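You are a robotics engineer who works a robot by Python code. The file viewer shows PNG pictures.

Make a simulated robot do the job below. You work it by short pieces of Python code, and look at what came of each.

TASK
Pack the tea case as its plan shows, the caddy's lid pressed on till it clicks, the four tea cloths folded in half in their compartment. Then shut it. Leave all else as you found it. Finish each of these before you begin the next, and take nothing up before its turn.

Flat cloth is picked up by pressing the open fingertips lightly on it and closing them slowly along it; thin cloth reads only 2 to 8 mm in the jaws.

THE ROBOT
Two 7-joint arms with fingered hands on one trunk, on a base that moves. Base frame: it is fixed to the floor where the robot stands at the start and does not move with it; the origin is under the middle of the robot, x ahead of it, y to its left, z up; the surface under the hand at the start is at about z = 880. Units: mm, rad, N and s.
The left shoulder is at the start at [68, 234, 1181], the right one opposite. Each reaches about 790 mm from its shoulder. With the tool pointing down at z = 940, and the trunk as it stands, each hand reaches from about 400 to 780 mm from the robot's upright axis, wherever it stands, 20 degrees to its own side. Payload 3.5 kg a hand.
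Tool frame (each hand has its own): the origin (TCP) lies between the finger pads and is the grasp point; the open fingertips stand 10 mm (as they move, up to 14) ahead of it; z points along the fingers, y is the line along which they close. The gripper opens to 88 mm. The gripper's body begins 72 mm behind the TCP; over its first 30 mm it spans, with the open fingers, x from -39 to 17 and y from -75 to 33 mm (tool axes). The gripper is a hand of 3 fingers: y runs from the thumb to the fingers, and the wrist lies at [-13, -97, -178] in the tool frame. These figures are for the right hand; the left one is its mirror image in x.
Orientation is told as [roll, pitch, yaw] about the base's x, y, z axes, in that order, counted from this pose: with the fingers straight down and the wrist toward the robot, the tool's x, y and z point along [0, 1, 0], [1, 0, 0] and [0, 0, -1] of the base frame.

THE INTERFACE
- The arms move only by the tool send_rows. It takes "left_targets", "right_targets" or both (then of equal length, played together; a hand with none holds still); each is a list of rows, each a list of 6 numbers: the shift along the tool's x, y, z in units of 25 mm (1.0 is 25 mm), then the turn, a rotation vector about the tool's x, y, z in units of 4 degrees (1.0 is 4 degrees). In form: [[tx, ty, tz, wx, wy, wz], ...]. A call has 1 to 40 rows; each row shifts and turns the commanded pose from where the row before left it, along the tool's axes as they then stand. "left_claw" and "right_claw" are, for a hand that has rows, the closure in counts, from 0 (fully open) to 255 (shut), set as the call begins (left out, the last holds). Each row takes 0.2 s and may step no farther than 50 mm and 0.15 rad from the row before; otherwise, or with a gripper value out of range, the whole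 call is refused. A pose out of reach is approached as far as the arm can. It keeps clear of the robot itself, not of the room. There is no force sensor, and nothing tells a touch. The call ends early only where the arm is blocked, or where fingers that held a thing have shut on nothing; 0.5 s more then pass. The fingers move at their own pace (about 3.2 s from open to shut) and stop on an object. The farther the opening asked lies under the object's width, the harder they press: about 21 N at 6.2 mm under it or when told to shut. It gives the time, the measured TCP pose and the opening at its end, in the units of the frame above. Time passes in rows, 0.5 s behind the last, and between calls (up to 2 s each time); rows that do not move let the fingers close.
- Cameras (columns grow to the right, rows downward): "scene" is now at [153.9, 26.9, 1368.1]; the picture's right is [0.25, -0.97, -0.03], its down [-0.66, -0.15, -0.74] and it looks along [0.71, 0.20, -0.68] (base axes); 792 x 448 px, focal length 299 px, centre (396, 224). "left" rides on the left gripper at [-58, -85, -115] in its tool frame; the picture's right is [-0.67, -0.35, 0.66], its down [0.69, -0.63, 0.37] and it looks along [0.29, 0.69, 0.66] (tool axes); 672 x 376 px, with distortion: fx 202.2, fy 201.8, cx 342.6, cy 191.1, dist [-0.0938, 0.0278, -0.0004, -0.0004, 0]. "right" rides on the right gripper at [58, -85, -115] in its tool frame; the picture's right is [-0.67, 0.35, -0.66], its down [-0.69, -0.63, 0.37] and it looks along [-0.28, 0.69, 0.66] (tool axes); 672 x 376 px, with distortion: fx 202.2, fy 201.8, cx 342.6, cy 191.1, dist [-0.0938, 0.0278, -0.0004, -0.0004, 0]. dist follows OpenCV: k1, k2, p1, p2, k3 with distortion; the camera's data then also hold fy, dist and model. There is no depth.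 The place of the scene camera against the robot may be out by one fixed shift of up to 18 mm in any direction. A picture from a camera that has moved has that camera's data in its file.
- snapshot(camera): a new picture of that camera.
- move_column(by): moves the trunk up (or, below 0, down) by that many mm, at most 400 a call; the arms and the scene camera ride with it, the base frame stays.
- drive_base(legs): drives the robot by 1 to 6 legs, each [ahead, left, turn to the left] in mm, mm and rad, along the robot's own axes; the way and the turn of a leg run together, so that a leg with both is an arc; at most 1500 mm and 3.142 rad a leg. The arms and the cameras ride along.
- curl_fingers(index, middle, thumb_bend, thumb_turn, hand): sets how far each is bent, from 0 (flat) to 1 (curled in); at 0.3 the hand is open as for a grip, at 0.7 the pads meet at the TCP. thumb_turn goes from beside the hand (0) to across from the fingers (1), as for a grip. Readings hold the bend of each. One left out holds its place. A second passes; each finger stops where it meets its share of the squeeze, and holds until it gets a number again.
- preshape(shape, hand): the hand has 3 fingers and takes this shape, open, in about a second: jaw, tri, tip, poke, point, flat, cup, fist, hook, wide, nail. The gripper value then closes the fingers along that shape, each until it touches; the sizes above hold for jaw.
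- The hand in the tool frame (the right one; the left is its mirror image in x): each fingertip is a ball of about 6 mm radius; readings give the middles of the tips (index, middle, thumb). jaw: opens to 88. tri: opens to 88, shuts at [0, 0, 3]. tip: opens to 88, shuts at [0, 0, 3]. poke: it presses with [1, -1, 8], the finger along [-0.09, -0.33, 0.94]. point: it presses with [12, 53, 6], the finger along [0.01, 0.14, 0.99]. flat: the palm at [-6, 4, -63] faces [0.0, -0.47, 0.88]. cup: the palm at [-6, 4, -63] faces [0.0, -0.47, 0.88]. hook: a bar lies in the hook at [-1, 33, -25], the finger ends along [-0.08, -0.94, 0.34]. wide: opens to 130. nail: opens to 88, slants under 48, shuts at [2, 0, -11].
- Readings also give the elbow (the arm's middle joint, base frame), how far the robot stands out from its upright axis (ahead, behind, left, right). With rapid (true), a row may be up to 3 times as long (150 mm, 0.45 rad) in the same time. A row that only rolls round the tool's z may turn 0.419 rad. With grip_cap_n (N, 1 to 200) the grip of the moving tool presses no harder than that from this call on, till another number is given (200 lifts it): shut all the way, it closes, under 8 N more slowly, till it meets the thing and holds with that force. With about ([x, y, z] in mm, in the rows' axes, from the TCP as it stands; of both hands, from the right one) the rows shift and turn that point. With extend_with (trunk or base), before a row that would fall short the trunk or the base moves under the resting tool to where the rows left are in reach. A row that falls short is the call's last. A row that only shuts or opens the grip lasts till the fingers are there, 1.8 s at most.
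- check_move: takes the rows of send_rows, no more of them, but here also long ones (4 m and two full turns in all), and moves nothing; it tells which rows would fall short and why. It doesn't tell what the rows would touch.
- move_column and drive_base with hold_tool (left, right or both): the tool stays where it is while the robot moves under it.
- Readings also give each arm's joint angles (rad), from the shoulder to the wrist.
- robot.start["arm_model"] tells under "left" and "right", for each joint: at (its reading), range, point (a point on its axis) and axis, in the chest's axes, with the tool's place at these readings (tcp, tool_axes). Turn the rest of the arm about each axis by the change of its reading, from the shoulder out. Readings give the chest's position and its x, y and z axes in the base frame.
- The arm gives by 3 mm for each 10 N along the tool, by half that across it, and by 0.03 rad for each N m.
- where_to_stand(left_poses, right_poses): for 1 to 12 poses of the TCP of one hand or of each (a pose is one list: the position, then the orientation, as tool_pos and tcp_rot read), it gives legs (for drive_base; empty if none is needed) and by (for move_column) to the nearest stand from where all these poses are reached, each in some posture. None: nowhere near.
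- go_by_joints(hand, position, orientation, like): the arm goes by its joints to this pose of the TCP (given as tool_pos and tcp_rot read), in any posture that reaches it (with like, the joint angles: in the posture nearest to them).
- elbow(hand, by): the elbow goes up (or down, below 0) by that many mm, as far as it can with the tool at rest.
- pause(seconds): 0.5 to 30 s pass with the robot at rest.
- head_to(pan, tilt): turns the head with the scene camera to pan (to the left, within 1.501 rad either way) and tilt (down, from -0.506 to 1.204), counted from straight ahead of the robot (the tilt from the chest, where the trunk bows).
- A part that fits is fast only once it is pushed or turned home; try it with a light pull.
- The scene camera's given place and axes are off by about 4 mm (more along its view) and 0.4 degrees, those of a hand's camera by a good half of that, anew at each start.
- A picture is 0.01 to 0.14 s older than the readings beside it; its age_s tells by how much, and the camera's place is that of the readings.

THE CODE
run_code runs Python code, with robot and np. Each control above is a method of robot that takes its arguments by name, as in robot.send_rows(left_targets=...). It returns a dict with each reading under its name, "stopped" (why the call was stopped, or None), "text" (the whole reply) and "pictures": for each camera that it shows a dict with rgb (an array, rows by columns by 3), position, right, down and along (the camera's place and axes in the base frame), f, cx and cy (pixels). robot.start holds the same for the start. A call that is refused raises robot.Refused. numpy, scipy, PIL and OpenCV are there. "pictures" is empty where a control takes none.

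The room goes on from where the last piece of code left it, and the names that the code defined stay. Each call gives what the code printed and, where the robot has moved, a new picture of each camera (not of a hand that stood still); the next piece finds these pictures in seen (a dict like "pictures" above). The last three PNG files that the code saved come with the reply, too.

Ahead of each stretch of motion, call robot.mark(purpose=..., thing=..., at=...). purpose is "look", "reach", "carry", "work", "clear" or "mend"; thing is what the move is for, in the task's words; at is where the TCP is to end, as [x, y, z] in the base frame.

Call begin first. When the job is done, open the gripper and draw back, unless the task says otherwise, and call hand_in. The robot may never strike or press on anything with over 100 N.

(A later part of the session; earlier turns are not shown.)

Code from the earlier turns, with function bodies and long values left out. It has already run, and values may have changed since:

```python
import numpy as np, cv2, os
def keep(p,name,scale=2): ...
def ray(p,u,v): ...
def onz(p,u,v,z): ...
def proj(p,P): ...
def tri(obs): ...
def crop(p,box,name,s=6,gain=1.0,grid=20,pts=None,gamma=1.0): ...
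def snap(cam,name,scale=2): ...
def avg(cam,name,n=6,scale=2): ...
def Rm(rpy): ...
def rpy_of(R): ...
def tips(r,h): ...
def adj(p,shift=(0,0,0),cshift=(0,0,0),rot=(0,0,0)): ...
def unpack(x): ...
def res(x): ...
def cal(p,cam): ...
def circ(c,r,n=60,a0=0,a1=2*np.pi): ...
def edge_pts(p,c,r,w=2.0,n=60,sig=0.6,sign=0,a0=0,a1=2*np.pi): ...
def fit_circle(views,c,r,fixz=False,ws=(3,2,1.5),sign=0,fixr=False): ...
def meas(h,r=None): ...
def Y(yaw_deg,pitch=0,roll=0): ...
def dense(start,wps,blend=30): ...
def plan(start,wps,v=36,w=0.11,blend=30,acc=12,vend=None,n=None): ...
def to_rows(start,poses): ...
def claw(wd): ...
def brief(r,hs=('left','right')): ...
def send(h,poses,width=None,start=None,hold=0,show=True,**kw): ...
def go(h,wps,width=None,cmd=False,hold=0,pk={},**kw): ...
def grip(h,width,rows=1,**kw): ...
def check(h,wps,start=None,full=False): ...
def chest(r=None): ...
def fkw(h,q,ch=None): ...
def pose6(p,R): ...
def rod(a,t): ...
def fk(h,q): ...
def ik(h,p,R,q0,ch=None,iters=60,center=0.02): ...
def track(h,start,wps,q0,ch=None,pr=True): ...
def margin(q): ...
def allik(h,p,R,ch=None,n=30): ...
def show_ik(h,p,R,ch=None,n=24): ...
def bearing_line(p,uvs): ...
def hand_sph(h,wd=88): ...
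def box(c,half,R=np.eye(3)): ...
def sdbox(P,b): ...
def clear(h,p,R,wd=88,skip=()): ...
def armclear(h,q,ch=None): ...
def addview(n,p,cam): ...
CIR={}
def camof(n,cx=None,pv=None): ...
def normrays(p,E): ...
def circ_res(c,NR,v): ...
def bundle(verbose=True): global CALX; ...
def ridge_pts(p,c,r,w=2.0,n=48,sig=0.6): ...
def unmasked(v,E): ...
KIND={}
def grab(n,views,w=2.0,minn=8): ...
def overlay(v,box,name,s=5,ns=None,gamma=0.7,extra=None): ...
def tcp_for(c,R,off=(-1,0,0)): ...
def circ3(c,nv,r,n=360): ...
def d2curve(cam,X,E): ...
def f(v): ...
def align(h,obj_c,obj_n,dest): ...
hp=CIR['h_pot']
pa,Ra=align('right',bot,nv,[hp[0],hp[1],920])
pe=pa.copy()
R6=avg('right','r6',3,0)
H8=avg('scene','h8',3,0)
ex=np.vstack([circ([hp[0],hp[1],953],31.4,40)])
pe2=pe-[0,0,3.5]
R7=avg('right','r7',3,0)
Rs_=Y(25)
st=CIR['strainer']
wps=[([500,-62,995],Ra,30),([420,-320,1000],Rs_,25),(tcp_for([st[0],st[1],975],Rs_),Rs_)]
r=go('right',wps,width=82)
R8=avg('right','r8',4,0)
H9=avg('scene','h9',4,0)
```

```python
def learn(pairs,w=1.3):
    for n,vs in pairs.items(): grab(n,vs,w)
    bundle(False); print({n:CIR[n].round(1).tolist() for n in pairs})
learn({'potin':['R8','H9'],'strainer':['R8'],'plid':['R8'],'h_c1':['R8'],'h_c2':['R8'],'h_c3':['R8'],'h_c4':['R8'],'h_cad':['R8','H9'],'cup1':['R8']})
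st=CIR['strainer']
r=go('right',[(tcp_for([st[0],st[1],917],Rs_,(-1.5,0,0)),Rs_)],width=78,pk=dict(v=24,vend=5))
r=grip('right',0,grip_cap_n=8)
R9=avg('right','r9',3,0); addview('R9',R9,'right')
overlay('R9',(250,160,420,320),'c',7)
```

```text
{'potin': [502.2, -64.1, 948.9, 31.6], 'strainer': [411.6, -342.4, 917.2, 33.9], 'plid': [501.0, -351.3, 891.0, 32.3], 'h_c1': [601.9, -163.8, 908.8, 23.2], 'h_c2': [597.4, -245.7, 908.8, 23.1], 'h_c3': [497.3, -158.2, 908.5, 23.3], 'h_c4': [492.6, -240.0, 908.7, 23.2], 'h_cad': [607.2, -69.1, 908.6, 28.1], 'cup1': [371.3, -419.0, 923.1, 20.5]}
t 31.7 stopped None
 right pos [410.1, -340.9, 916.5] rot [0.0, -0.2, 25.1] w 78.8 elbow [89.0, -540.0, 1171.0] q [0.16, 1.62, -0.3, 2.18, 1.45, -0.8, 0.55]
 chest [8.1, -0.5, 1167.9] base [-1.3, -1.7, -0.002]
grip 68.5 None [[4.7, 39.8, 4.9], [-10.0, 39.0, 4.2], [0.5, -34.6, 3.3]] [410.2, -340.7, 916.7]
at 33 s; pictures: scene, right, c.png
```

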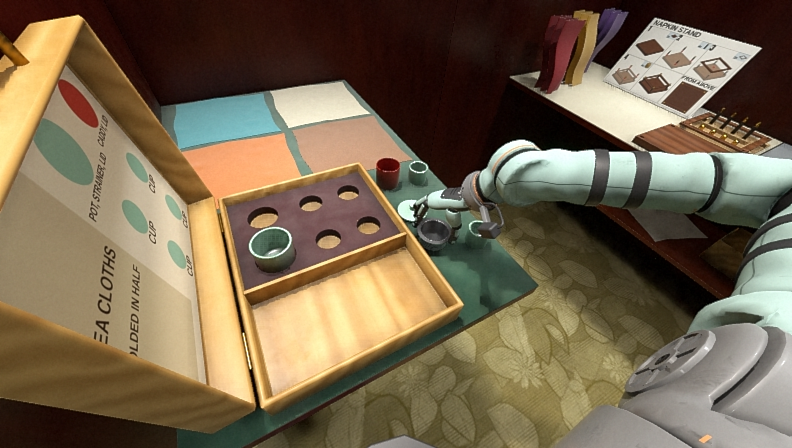

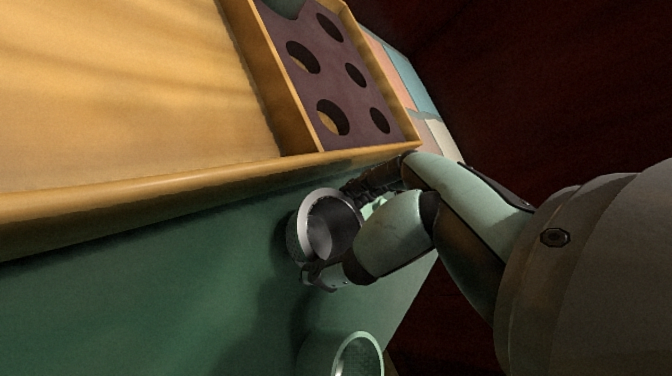

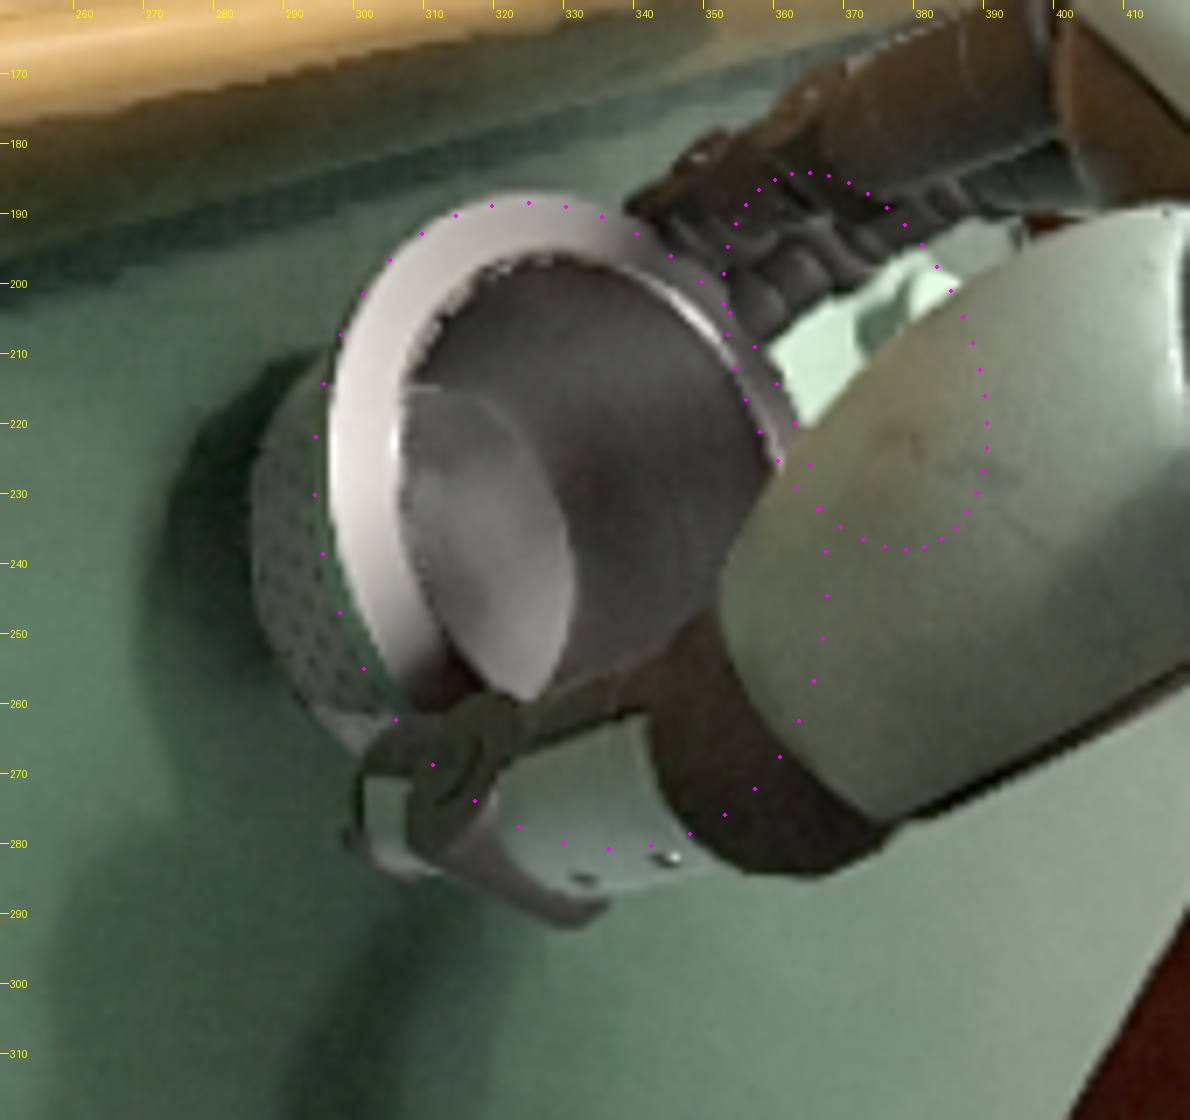

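```python
robot.mark(purpose='carry',thing='strainer',at=[501,-65,953])
pi_=CIR['potin']; Rq=Y(35); p_,R_=meas('right')
wps=[([p_[0],p_[1],1005],Rs_,35),([492,-90,1018],Rq,20),(tcp_for([pi_[0],pi_[1],999],Rq,(-2,1.5,0)),Rq)]
r=go('right',wps,pk=dict(acc=8))
R10=avg('right','r10',4,0); addview('R10',R10,'right'); H10=avg('scene','h10',4,0); addview('H10',H10,'scene')
p_,R_=meas('right'); c_=p_+R_@[-2,1.5,-0.5]
ex=np.vstack([circ(c_,34,40),circ(c_-[0,0,39],27,40)])
print(r['right_fingertips'])
overlay('R10',(250,170,400,310),'c',9,ns=['potin'],extra=ex)
overlay('H10',(220,190,320,290),'c2',12,ns=['potin'],extra=ex)
```

```text
t 37.4 stopped None
 right pos [501.9, -64.1, 998.5] rot [0.1, 0.0, 34.7] w 68.2 elbow [319.0, -386.0, 1102.0] q [1.19, 0.82, -0.84, 1.96, 1.48, -1.6, 1.13]
 chest [9.3, 0.5, 1167.3] base [-1.3, -1.7, -0.002]
[[5.4, 41.3, 5.1], [-9.5, 38.5, 4.1], [0.5, -34.6, 3.3]]
at 37 s; pictures: scene, right, c.png, c2.png
```

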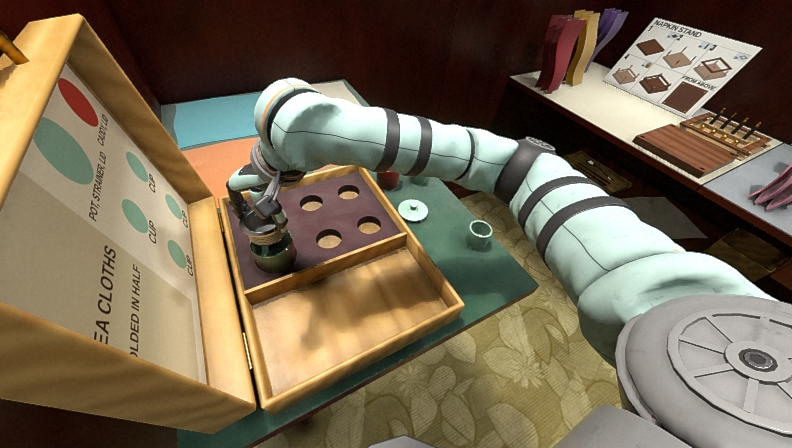

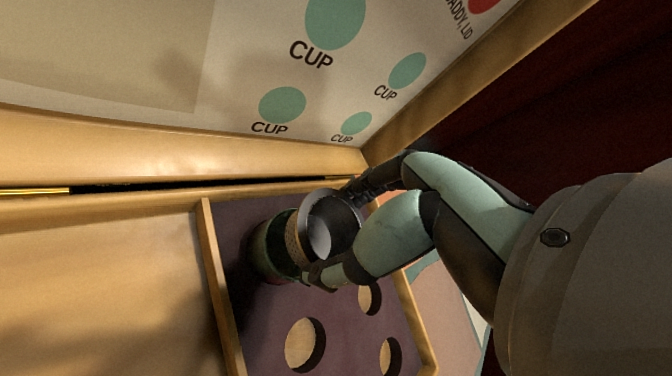

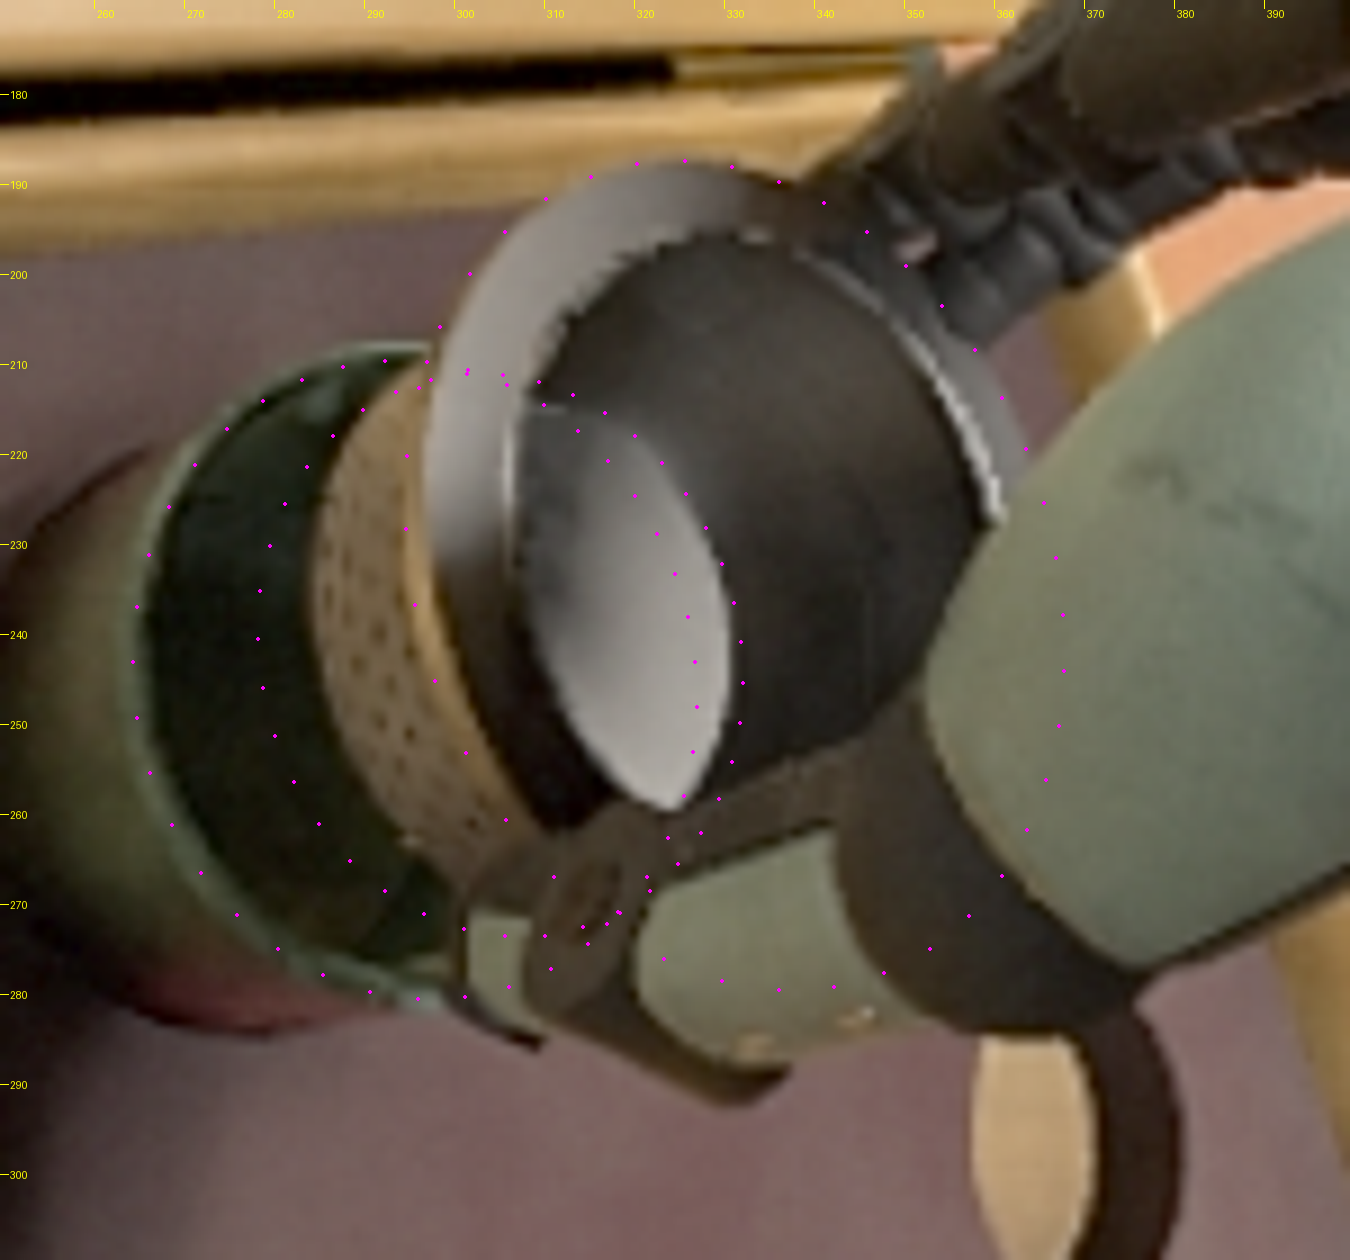

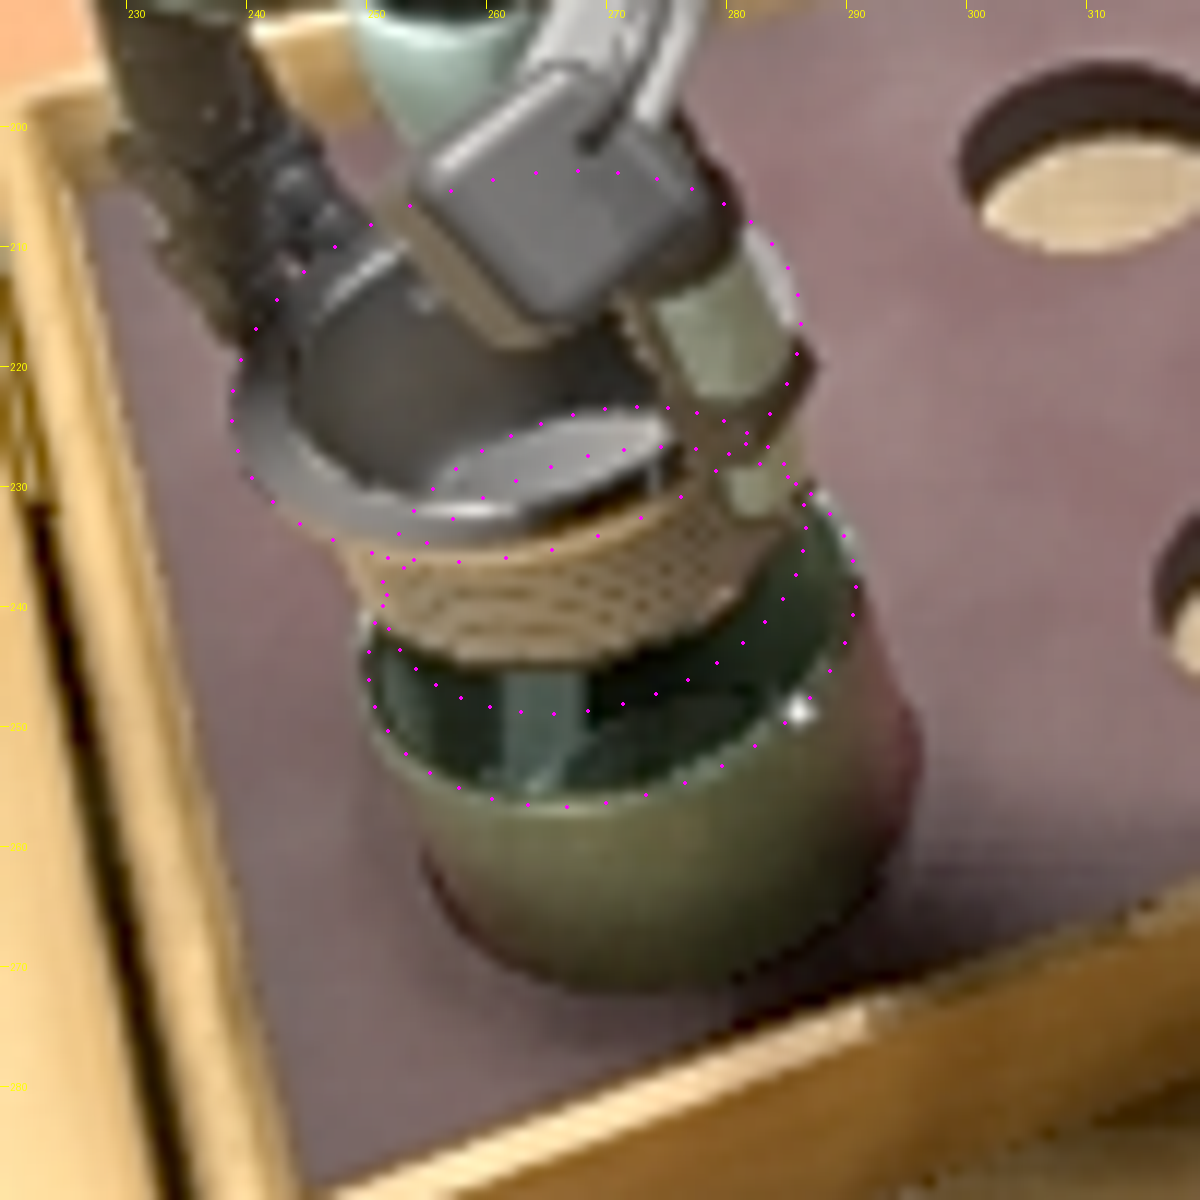

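```python
pe=tcp_for([pi_[0],pi_[1],953],Rq,(-2.3,2,0))
r=go('right',[(pe,Rq)],pk=dict(v=12,acc=6,vend=3)); print(pe)
robot.mark(purpose='clear',thing='strainer',at=[502,-64,1000])
r=grip('right',80)
robot.mark(purpose='reach',thing="pot's lid",at=[501,-351,903])
pl=CIR['plid']; Rk=Y(25)
wps=[([pe[0],pe[1],1003],Rq,30),([500,-335,995],Rk,25),(tcp_for([pl[0],pl[1],955],Rk),Rk)]
r=go('right',wps[:1],show=False,pk=dict(vend=30))
r=go('right',wps[1:],width=34,cmd=True)
R11=avg('right','r11',4,0); addview('R11',R11,'right'); H11=avg('scene','h11',4,0); addview('H11',H11,'scene')
CIR['strin']=np.r_[pi_[:2],952,34]
overlay('R11',(240,180,400,320),'c',8,gamma=1.3)
overlay('H11',(220,190,320,290),'c2',10,ns=['strin'])
```

```text
t 39.3 stopped None
 right pos [498.4, -63.6, 953.2] rot [0.1, 0.0, 34.7] w 68.0 elbow [308.0, -387.0, 1074.0] q [1.1, 0.79, -0.87, 1.96, 1.35, -1.53, 1.1]
 chest [9.2, 0.5, 1167.3] base [-1.3, -1.7, -0.002]
[499.244 -63.392 953.   ]
grip 81.1 None [[4.7, 45.4, 3.3], [-9.1, 44.9, 4.3], [-0.1, -46.4, 3.0]] [498.5, -63.4, 953.3]
t 45.1 stopped None
 right pos [502.2, -350.5, 956.0] rot [0.0, 0.2, 25.3] w 33.7 elbow [156.0, -522.0, 1126.1] q [0.58, 1.39, -0.43, 1.86, 1.69, -1.15, 0.42]
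 chest [8.6, -0.5, 1167.8] base [-1.3, -1.7, -0.002]
at 45 s; pictures: scene, right, c.png, c2.png
```

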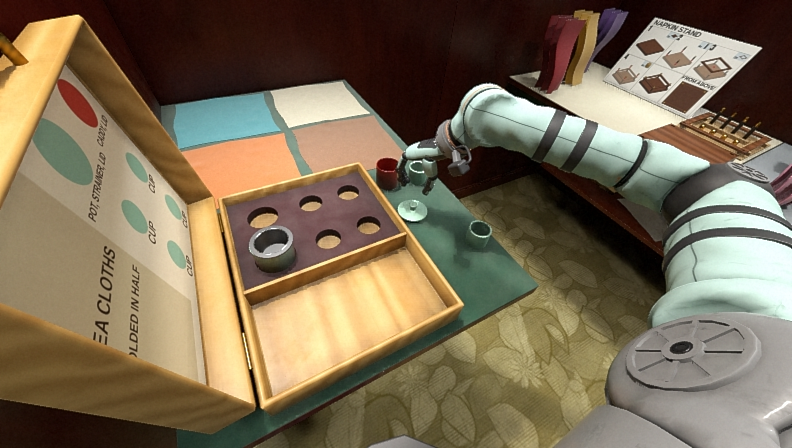

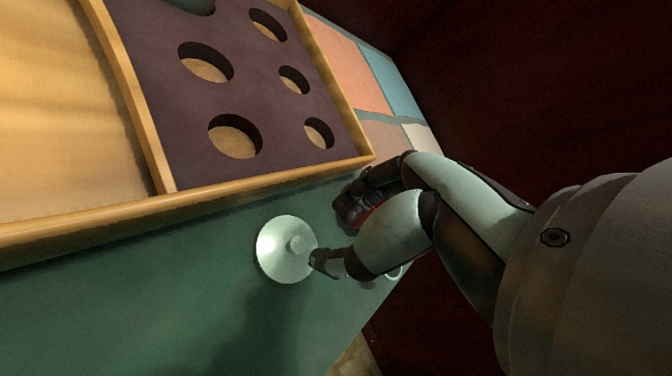

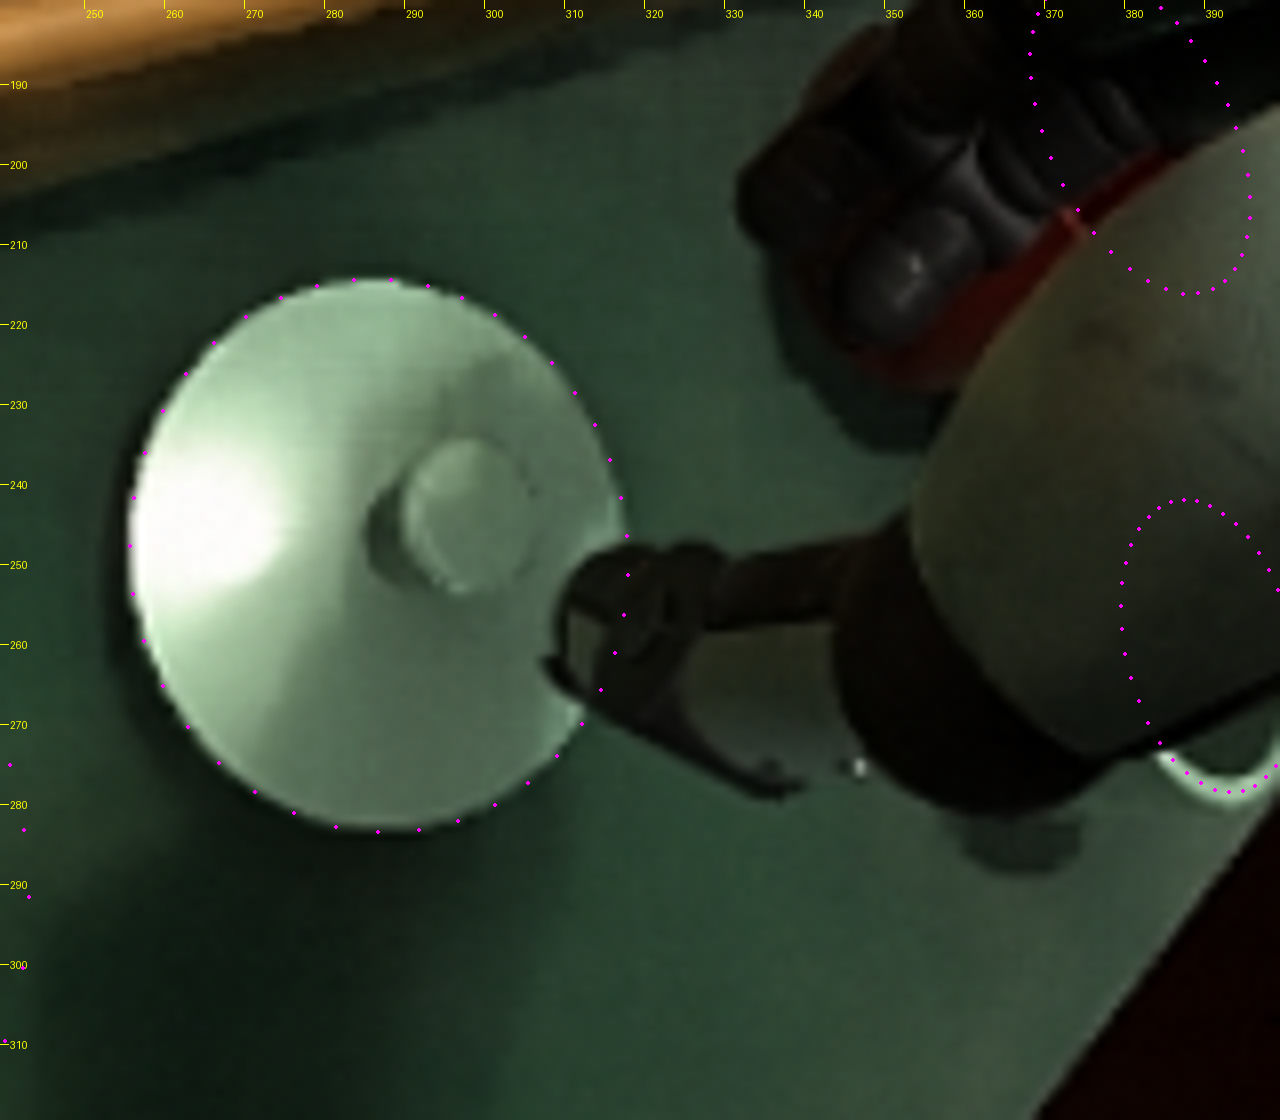

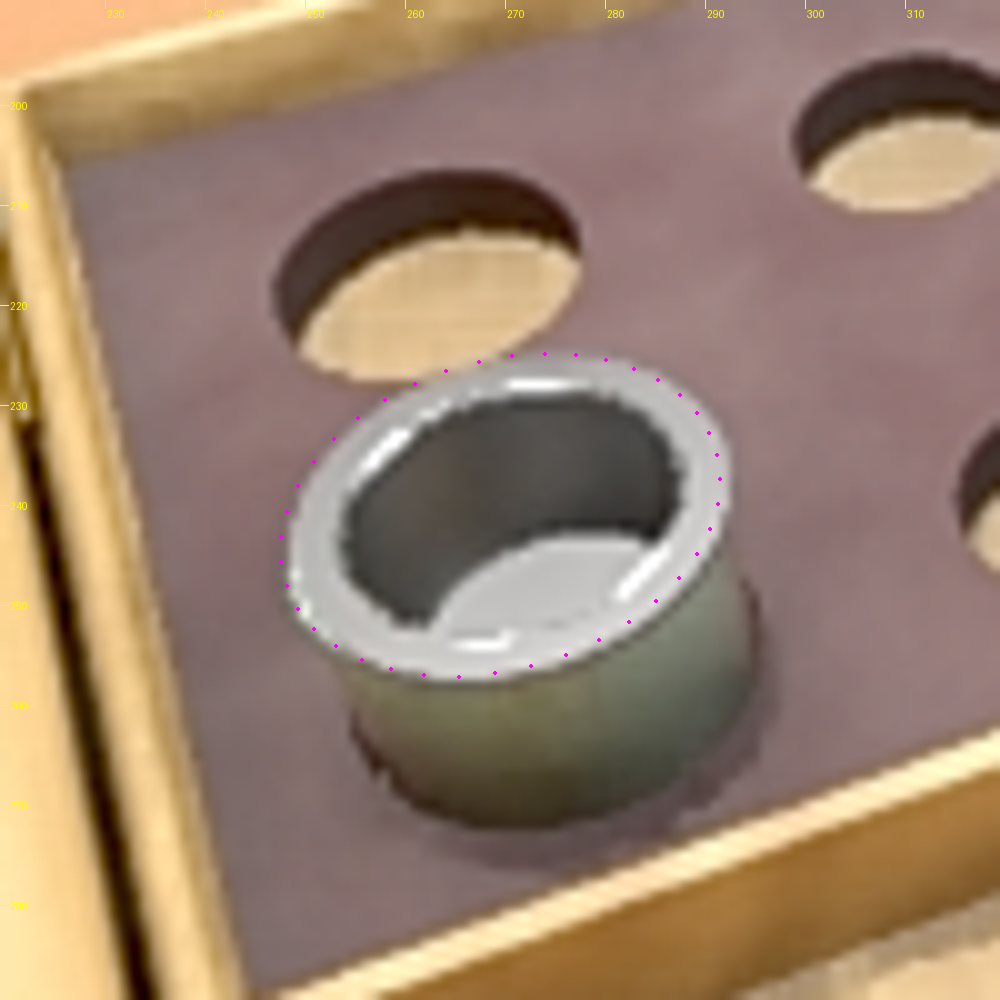

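```python
learn({'strin':['H11','H10'][:1]+['R11'],'plid':['R11'],'h_c1':['R11'],'h_c2':['R11'],'h_c3':['R11'],'h_c4':['R11'],'h_cad':['R11','H11']})
print(tri([(camof('R11'),298.3,244),(camof('R8'),346.2,219.3),(camof('R3'),438.5,267.5),(camof('H4'),412.7,204.7)]))
pl=CIR['plid']
ex=np.vstack([circ([pl[0],pl[1],z],r_,30) for z,r_ in((910,8),(896,6))])
overlay('R11',(270,220,320,270),'c',18,ns=['plid'],extra=ex,gamma=1.2)
overlay('R3',(405,240,455,300),'c2',16,ns=['plid'],extra=ex,gamma=1.2)
```

```text
{'strin': [501.6, -65.2, 951.5, 34.4], 'plid': [501.0, -351.4, 890.9, 32.2], 'h_c1': [601.9, -163.8, 908.7, 23.2], 'h_c2': [597.4, -245.7, 908.7, 23.1], 'h_c3': [497.3, -158.2, 908.4, 23.3], 'h_c4': [492.7, -240.0, 908.6, 23.3], 'h_cad': [607.2, -69.1, 908.6, 28.1]}
(array([ 501.594, -350.811,  905.766]), [0.6, 0.9, 1.3, 0.8])
at 45 s; pictures: c.png, c2.png
```

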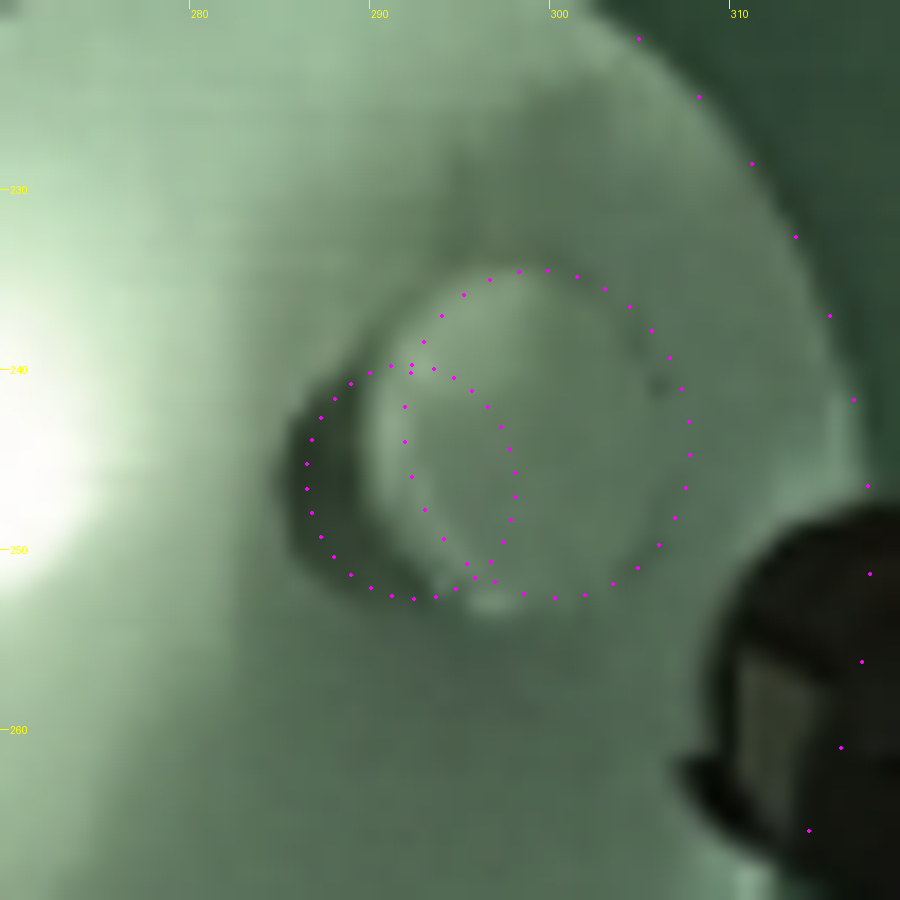

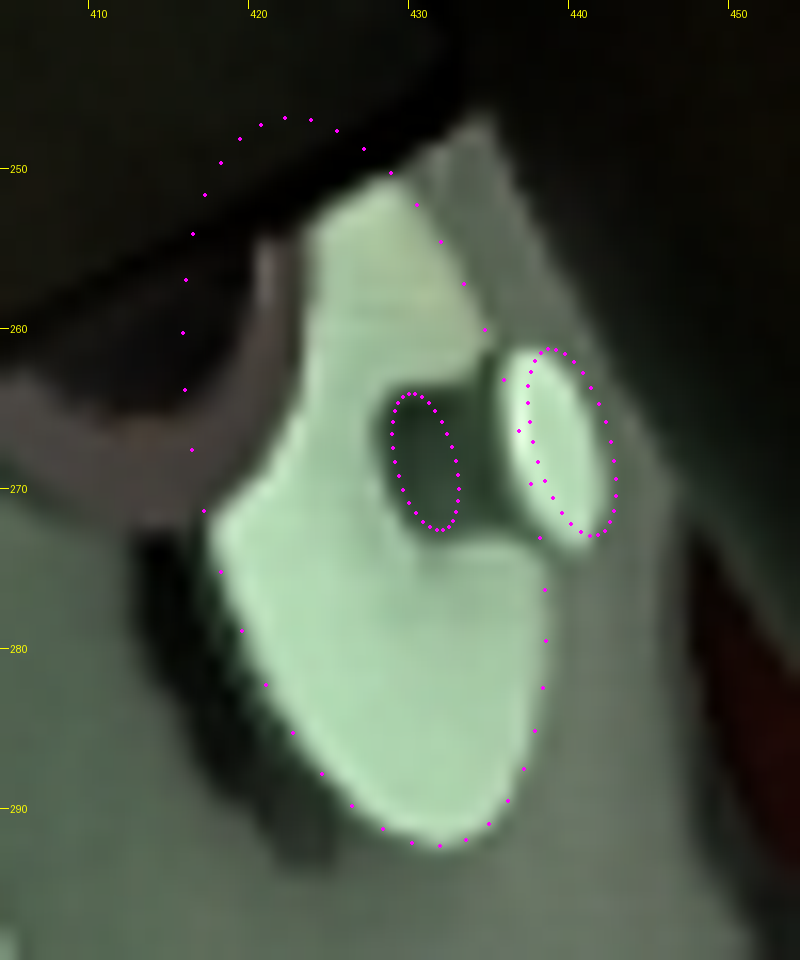

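```python
pg=tcp_for([pl[0],pl[1],905.5],Rk,(-1.7,0,0))
r=go('right',[(pg,Rk)],pk=dict(v=22,vend=4)); print(pg)
r=grip('right',0,grip_cap_n=10)
R12=avg('right','r12',3,0); addview('R12',R12,'right')
overlay('R12',(260,170,400,310),'c',8,ns=['plid'])
```

```text
t 46.6 stopped None
 right pos [500.5, -349.3, 905.6] rot [-0.3, -0.1, 24.8] w 33.7 elbow [152.0, -517.0, 1094.0] q [0.5, 1.31, -0.44, 1.84, 1.55, -1.08, 0.4]
 chest [8.7, -0.4, 1167.1] base [-1.3, -1.7, -0.002]
[ 500.326 -349.816  905.5  ]
grip 12.5 None [[5.4, 9.3, 3.9], [-9.3, 9.6, 2.8], [0.3, -13.4, 1.8]] [500.9, -349.3, 905.2]
at 49 s; pictures: scene, right, c.png
```

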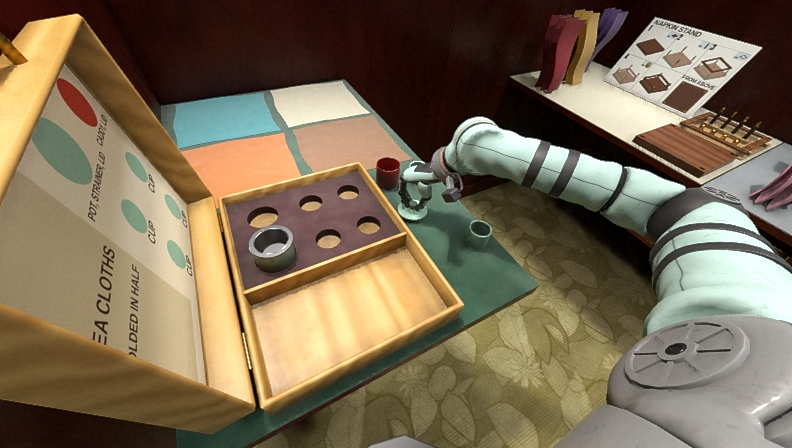

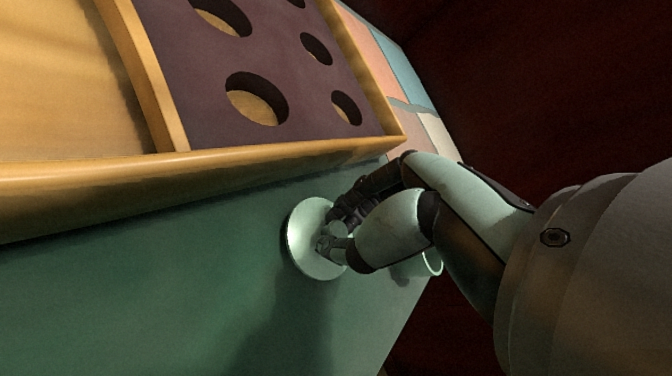

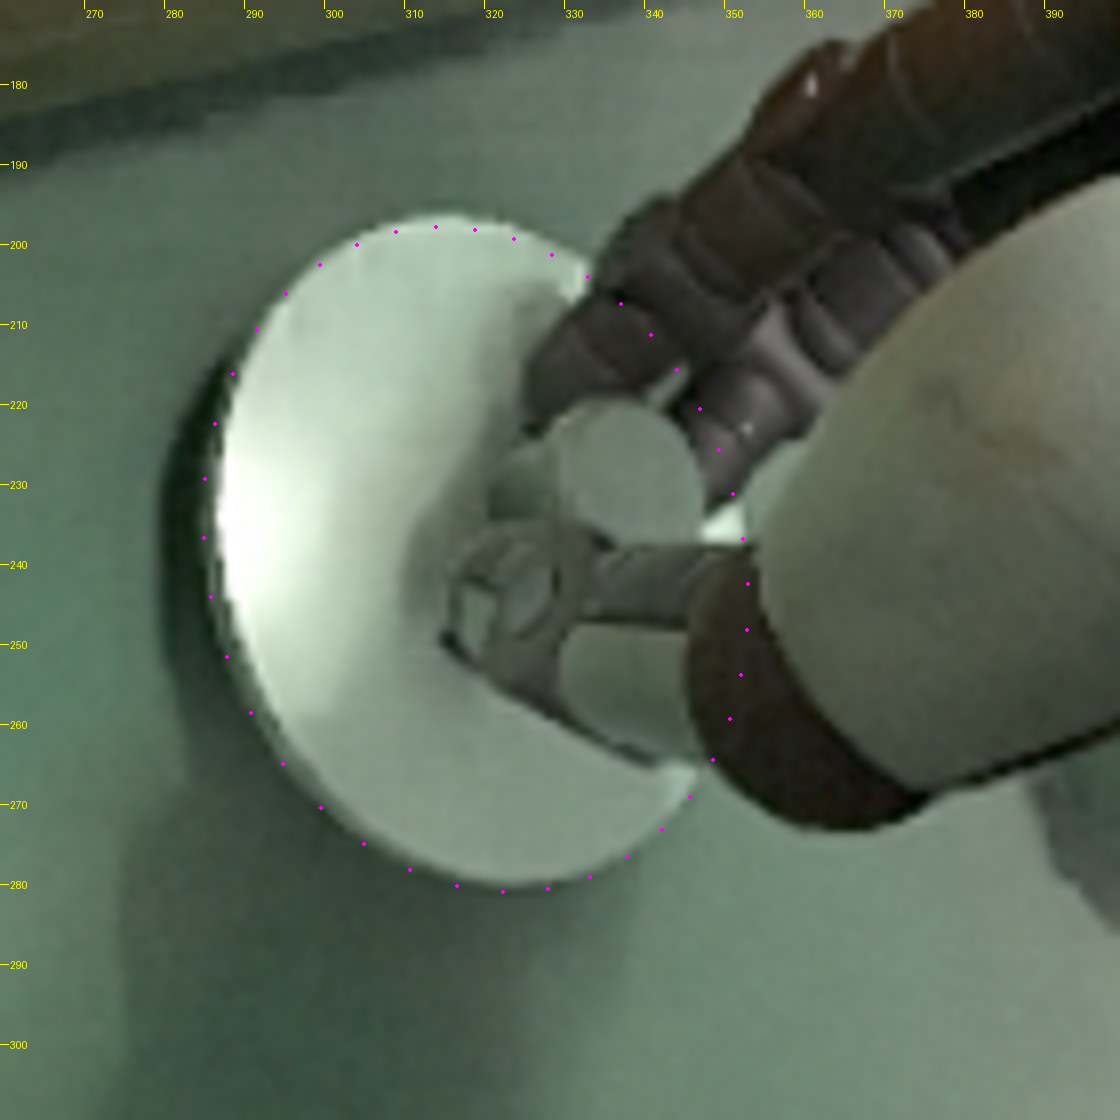

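```python
robot.mark(purpose='carry',thing="pot's lid",at=[501,-64,969])
si=CIR['strin']; p_,R_=meas('right'); Rq=Y(30)
wps=[([p_[0],p_[1],985],Rk,35),([500,-90,1008],Rq,20),(tcp_for([si[0],si[1],992],Rq,(-2,1,0)),Rq)]
r=go('right',wps,pk=dict(acc=8))
R13=avg('right','r13',4,0); addview('R13',R13,'right'); H13=avg('scene','h13',4,0); addview('H13',H13,'scene')
p_,R_=meas('right'); c_=p_+R_@[-2,1,14.3]
ex=np.vstack([circ(c_,32.2,40),circ(c_-[0,0,12],24,40)])
print(r['right_fingertips'])
overlay('R13',(250,170,400,310),'c',9,ns=['strin'],extra=ex)
overlay('H13',(220,190,320,290),'c2',12,ns=['strin'],extra=ex)
```

```text
t 52.8 stopped None
 right pos [499.3, -65.1, 992.5] rot [0.0, 0.2, 29.8] w 10.2 elbow [319.0, -384.0, 1101.0] q [1.19, 0.81, -0.86, 1.98, 1.44, -1.65, 1.26]
 chest [9.1, 0.5, 1168.0] base [-1.3, -1.7, -0.002]
[[4.2, 8.1, 2.6], [-8.6, 7.6, 2.5], [-0.1, -12.1, 1.7]]
at 53 s; pictures: scene, right, c.png, c2.png
```

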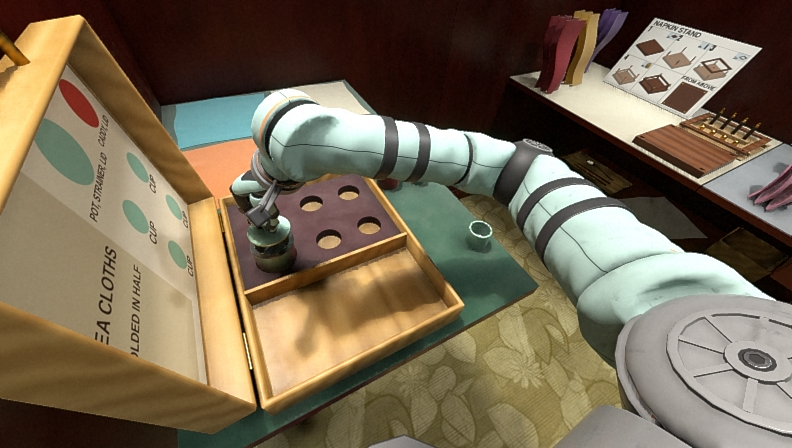

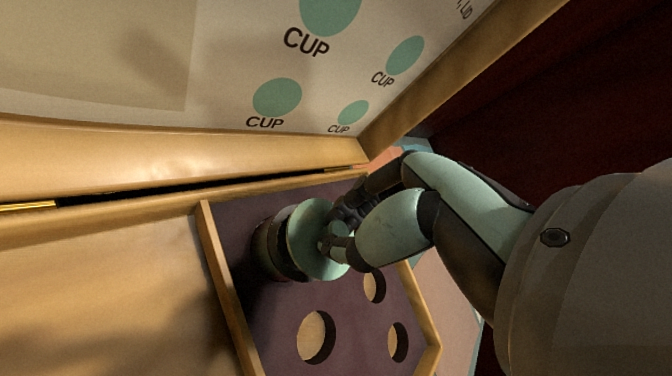

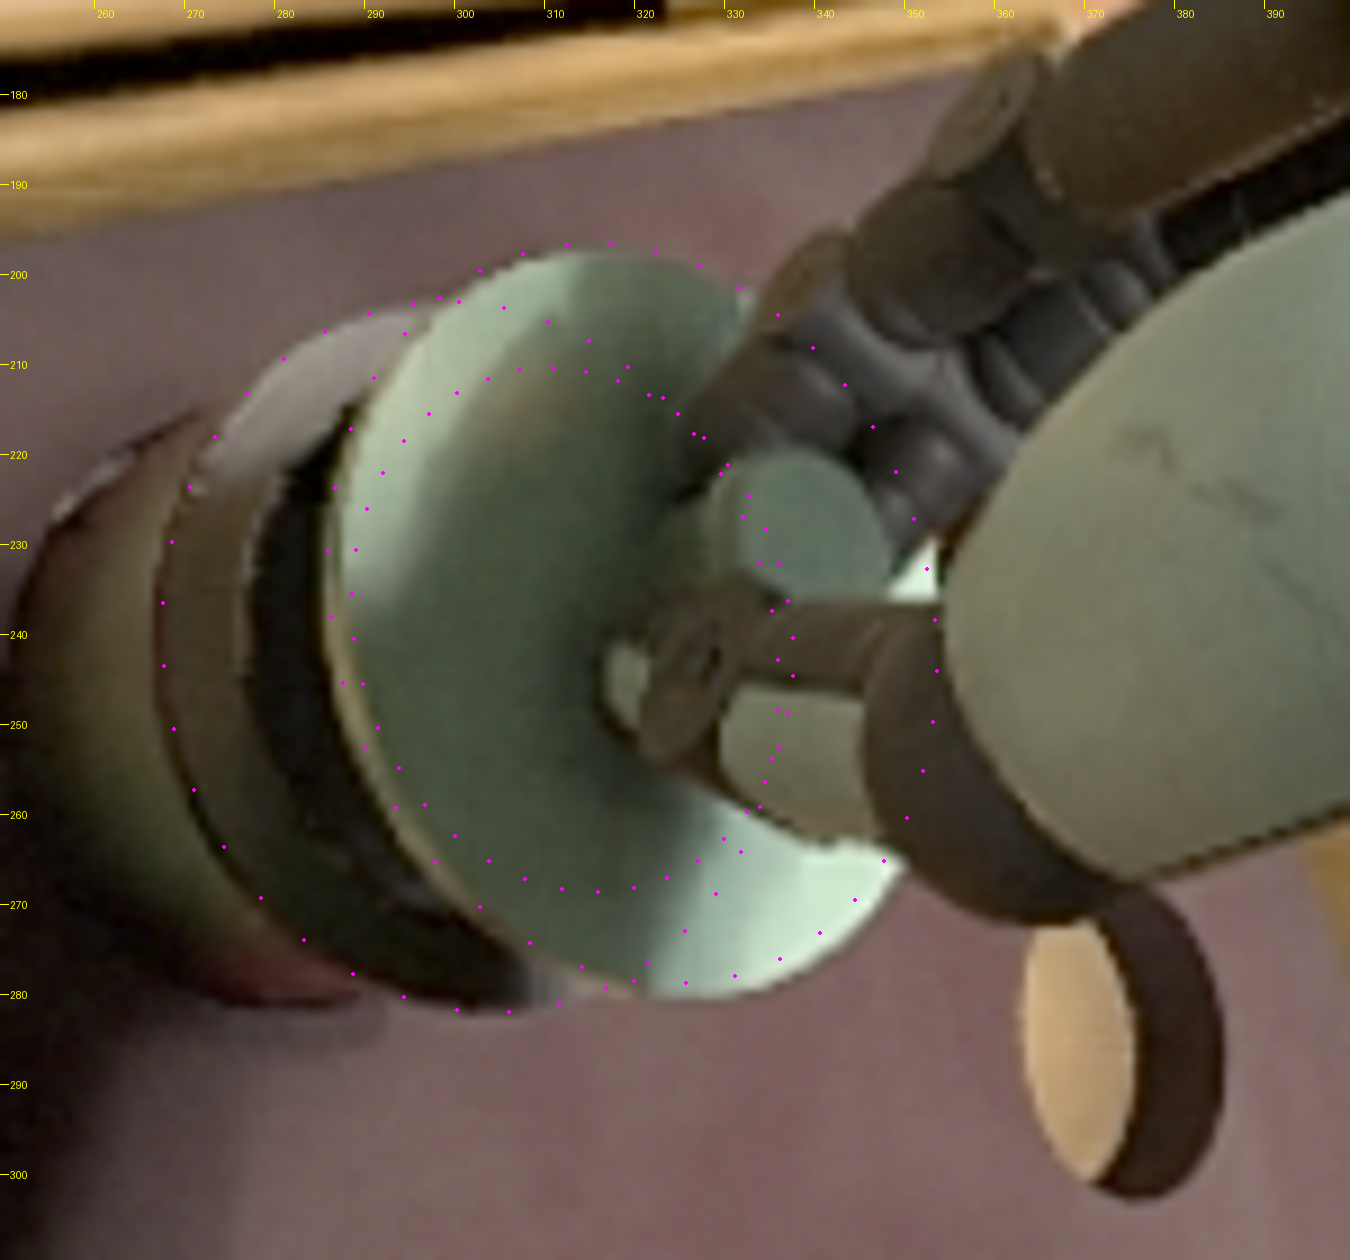

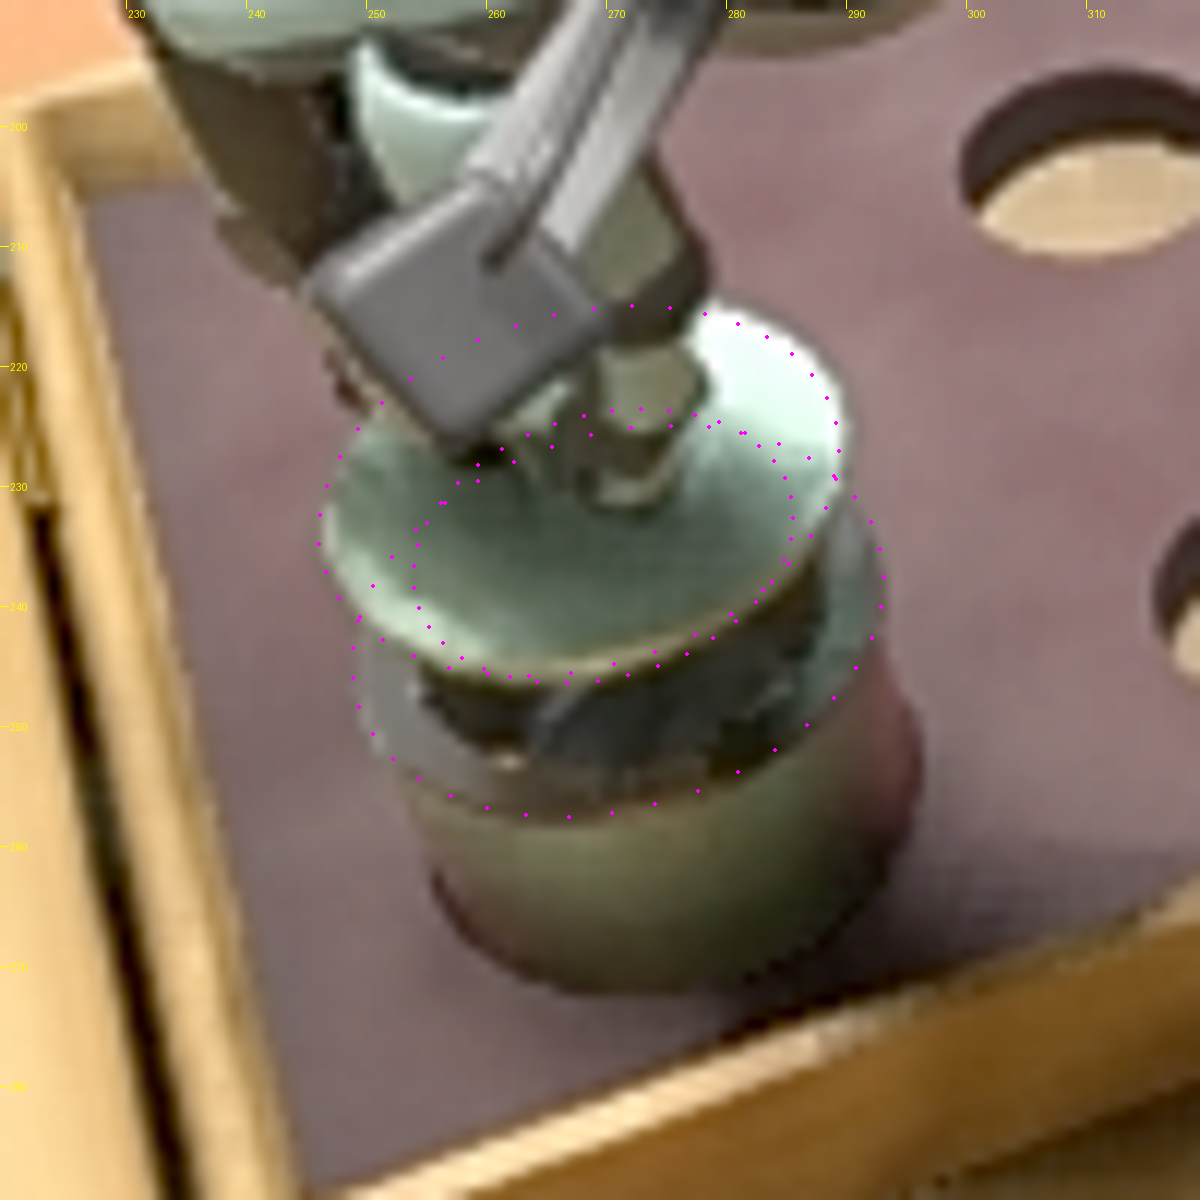

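```python
pe=tcp_for([si[0],si[1],967.5],Rq,(-2.6,0.8,0))
r=go('right',[(pe,Rq)],pk=dict(v=8,acc=5,vend=3)); print(pe)
robot.mark(purpose='clear',thing="pot's lid",at=[500,-64,1005])
r=grip('right',30)
robot.mark(purpose='reach',thing='caddy',at=[610,-352,930])
cd=CIR['caddy']; Rc=Y(25)
wps=[([pe[0],pe[1],1015],Rq,25),([595,-320,1015],Rc,20),(tcp_for([cd[0],cd[1],985],Rc),Rc)]
r=go('right',wps,width=70)
R14=avg('right','r14',4,0); addview('R14',R14,'right'); H14=avg('scene','h14',4,0); addview('H14',H14,'scene')
ex=np.vstack([circ([si[0],si[1],954.5],32.2,40)])
overlay('R14',(230,170,400,340),'c',7,extra=circ([cd[0],cd[1],880],25.5,40))
overlay('H14',(220,190,320,290),'c2',10,ns=['strin'],extra=ex)
```

```text
t 54.2 stopped None
 right pos [499.0, -63.1, 968.0] rot [0.3, -0.2, 30.4] w 10.2 elbow [313.0, -384.0, 1084.0] q [1.13, 0.79, -0.87, 1.97, 1.36, -1.59, 1.23]
 chest [9.0, 0.6, 1168.0] base [-1.3, -1.7, -0.002]
[499.633 -63.355 967.5  ]
grip 31.8 None [[5.0, 20.0, 3.7], [-9.4, 21.2, 3.0], [0.1, -22.9, 2.0]] [498.9, -63.1, 967.9]
t 59.1 stopped None
 right pos [609.4, -350.5, 985.8] rot [-0.3, 0.1, 25.0] w 73.2 elbow [249.0, -468.0, 1111.0] q [0.96, 1.12, -0.54, 1.38, 1.74, -1.36, 0.28]
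 chest [9.1, -0.3, 1167.8] base [-1.3, -1.7, -0.002]
at 59 s; pictures: scene, right, c.png, c2.png
```

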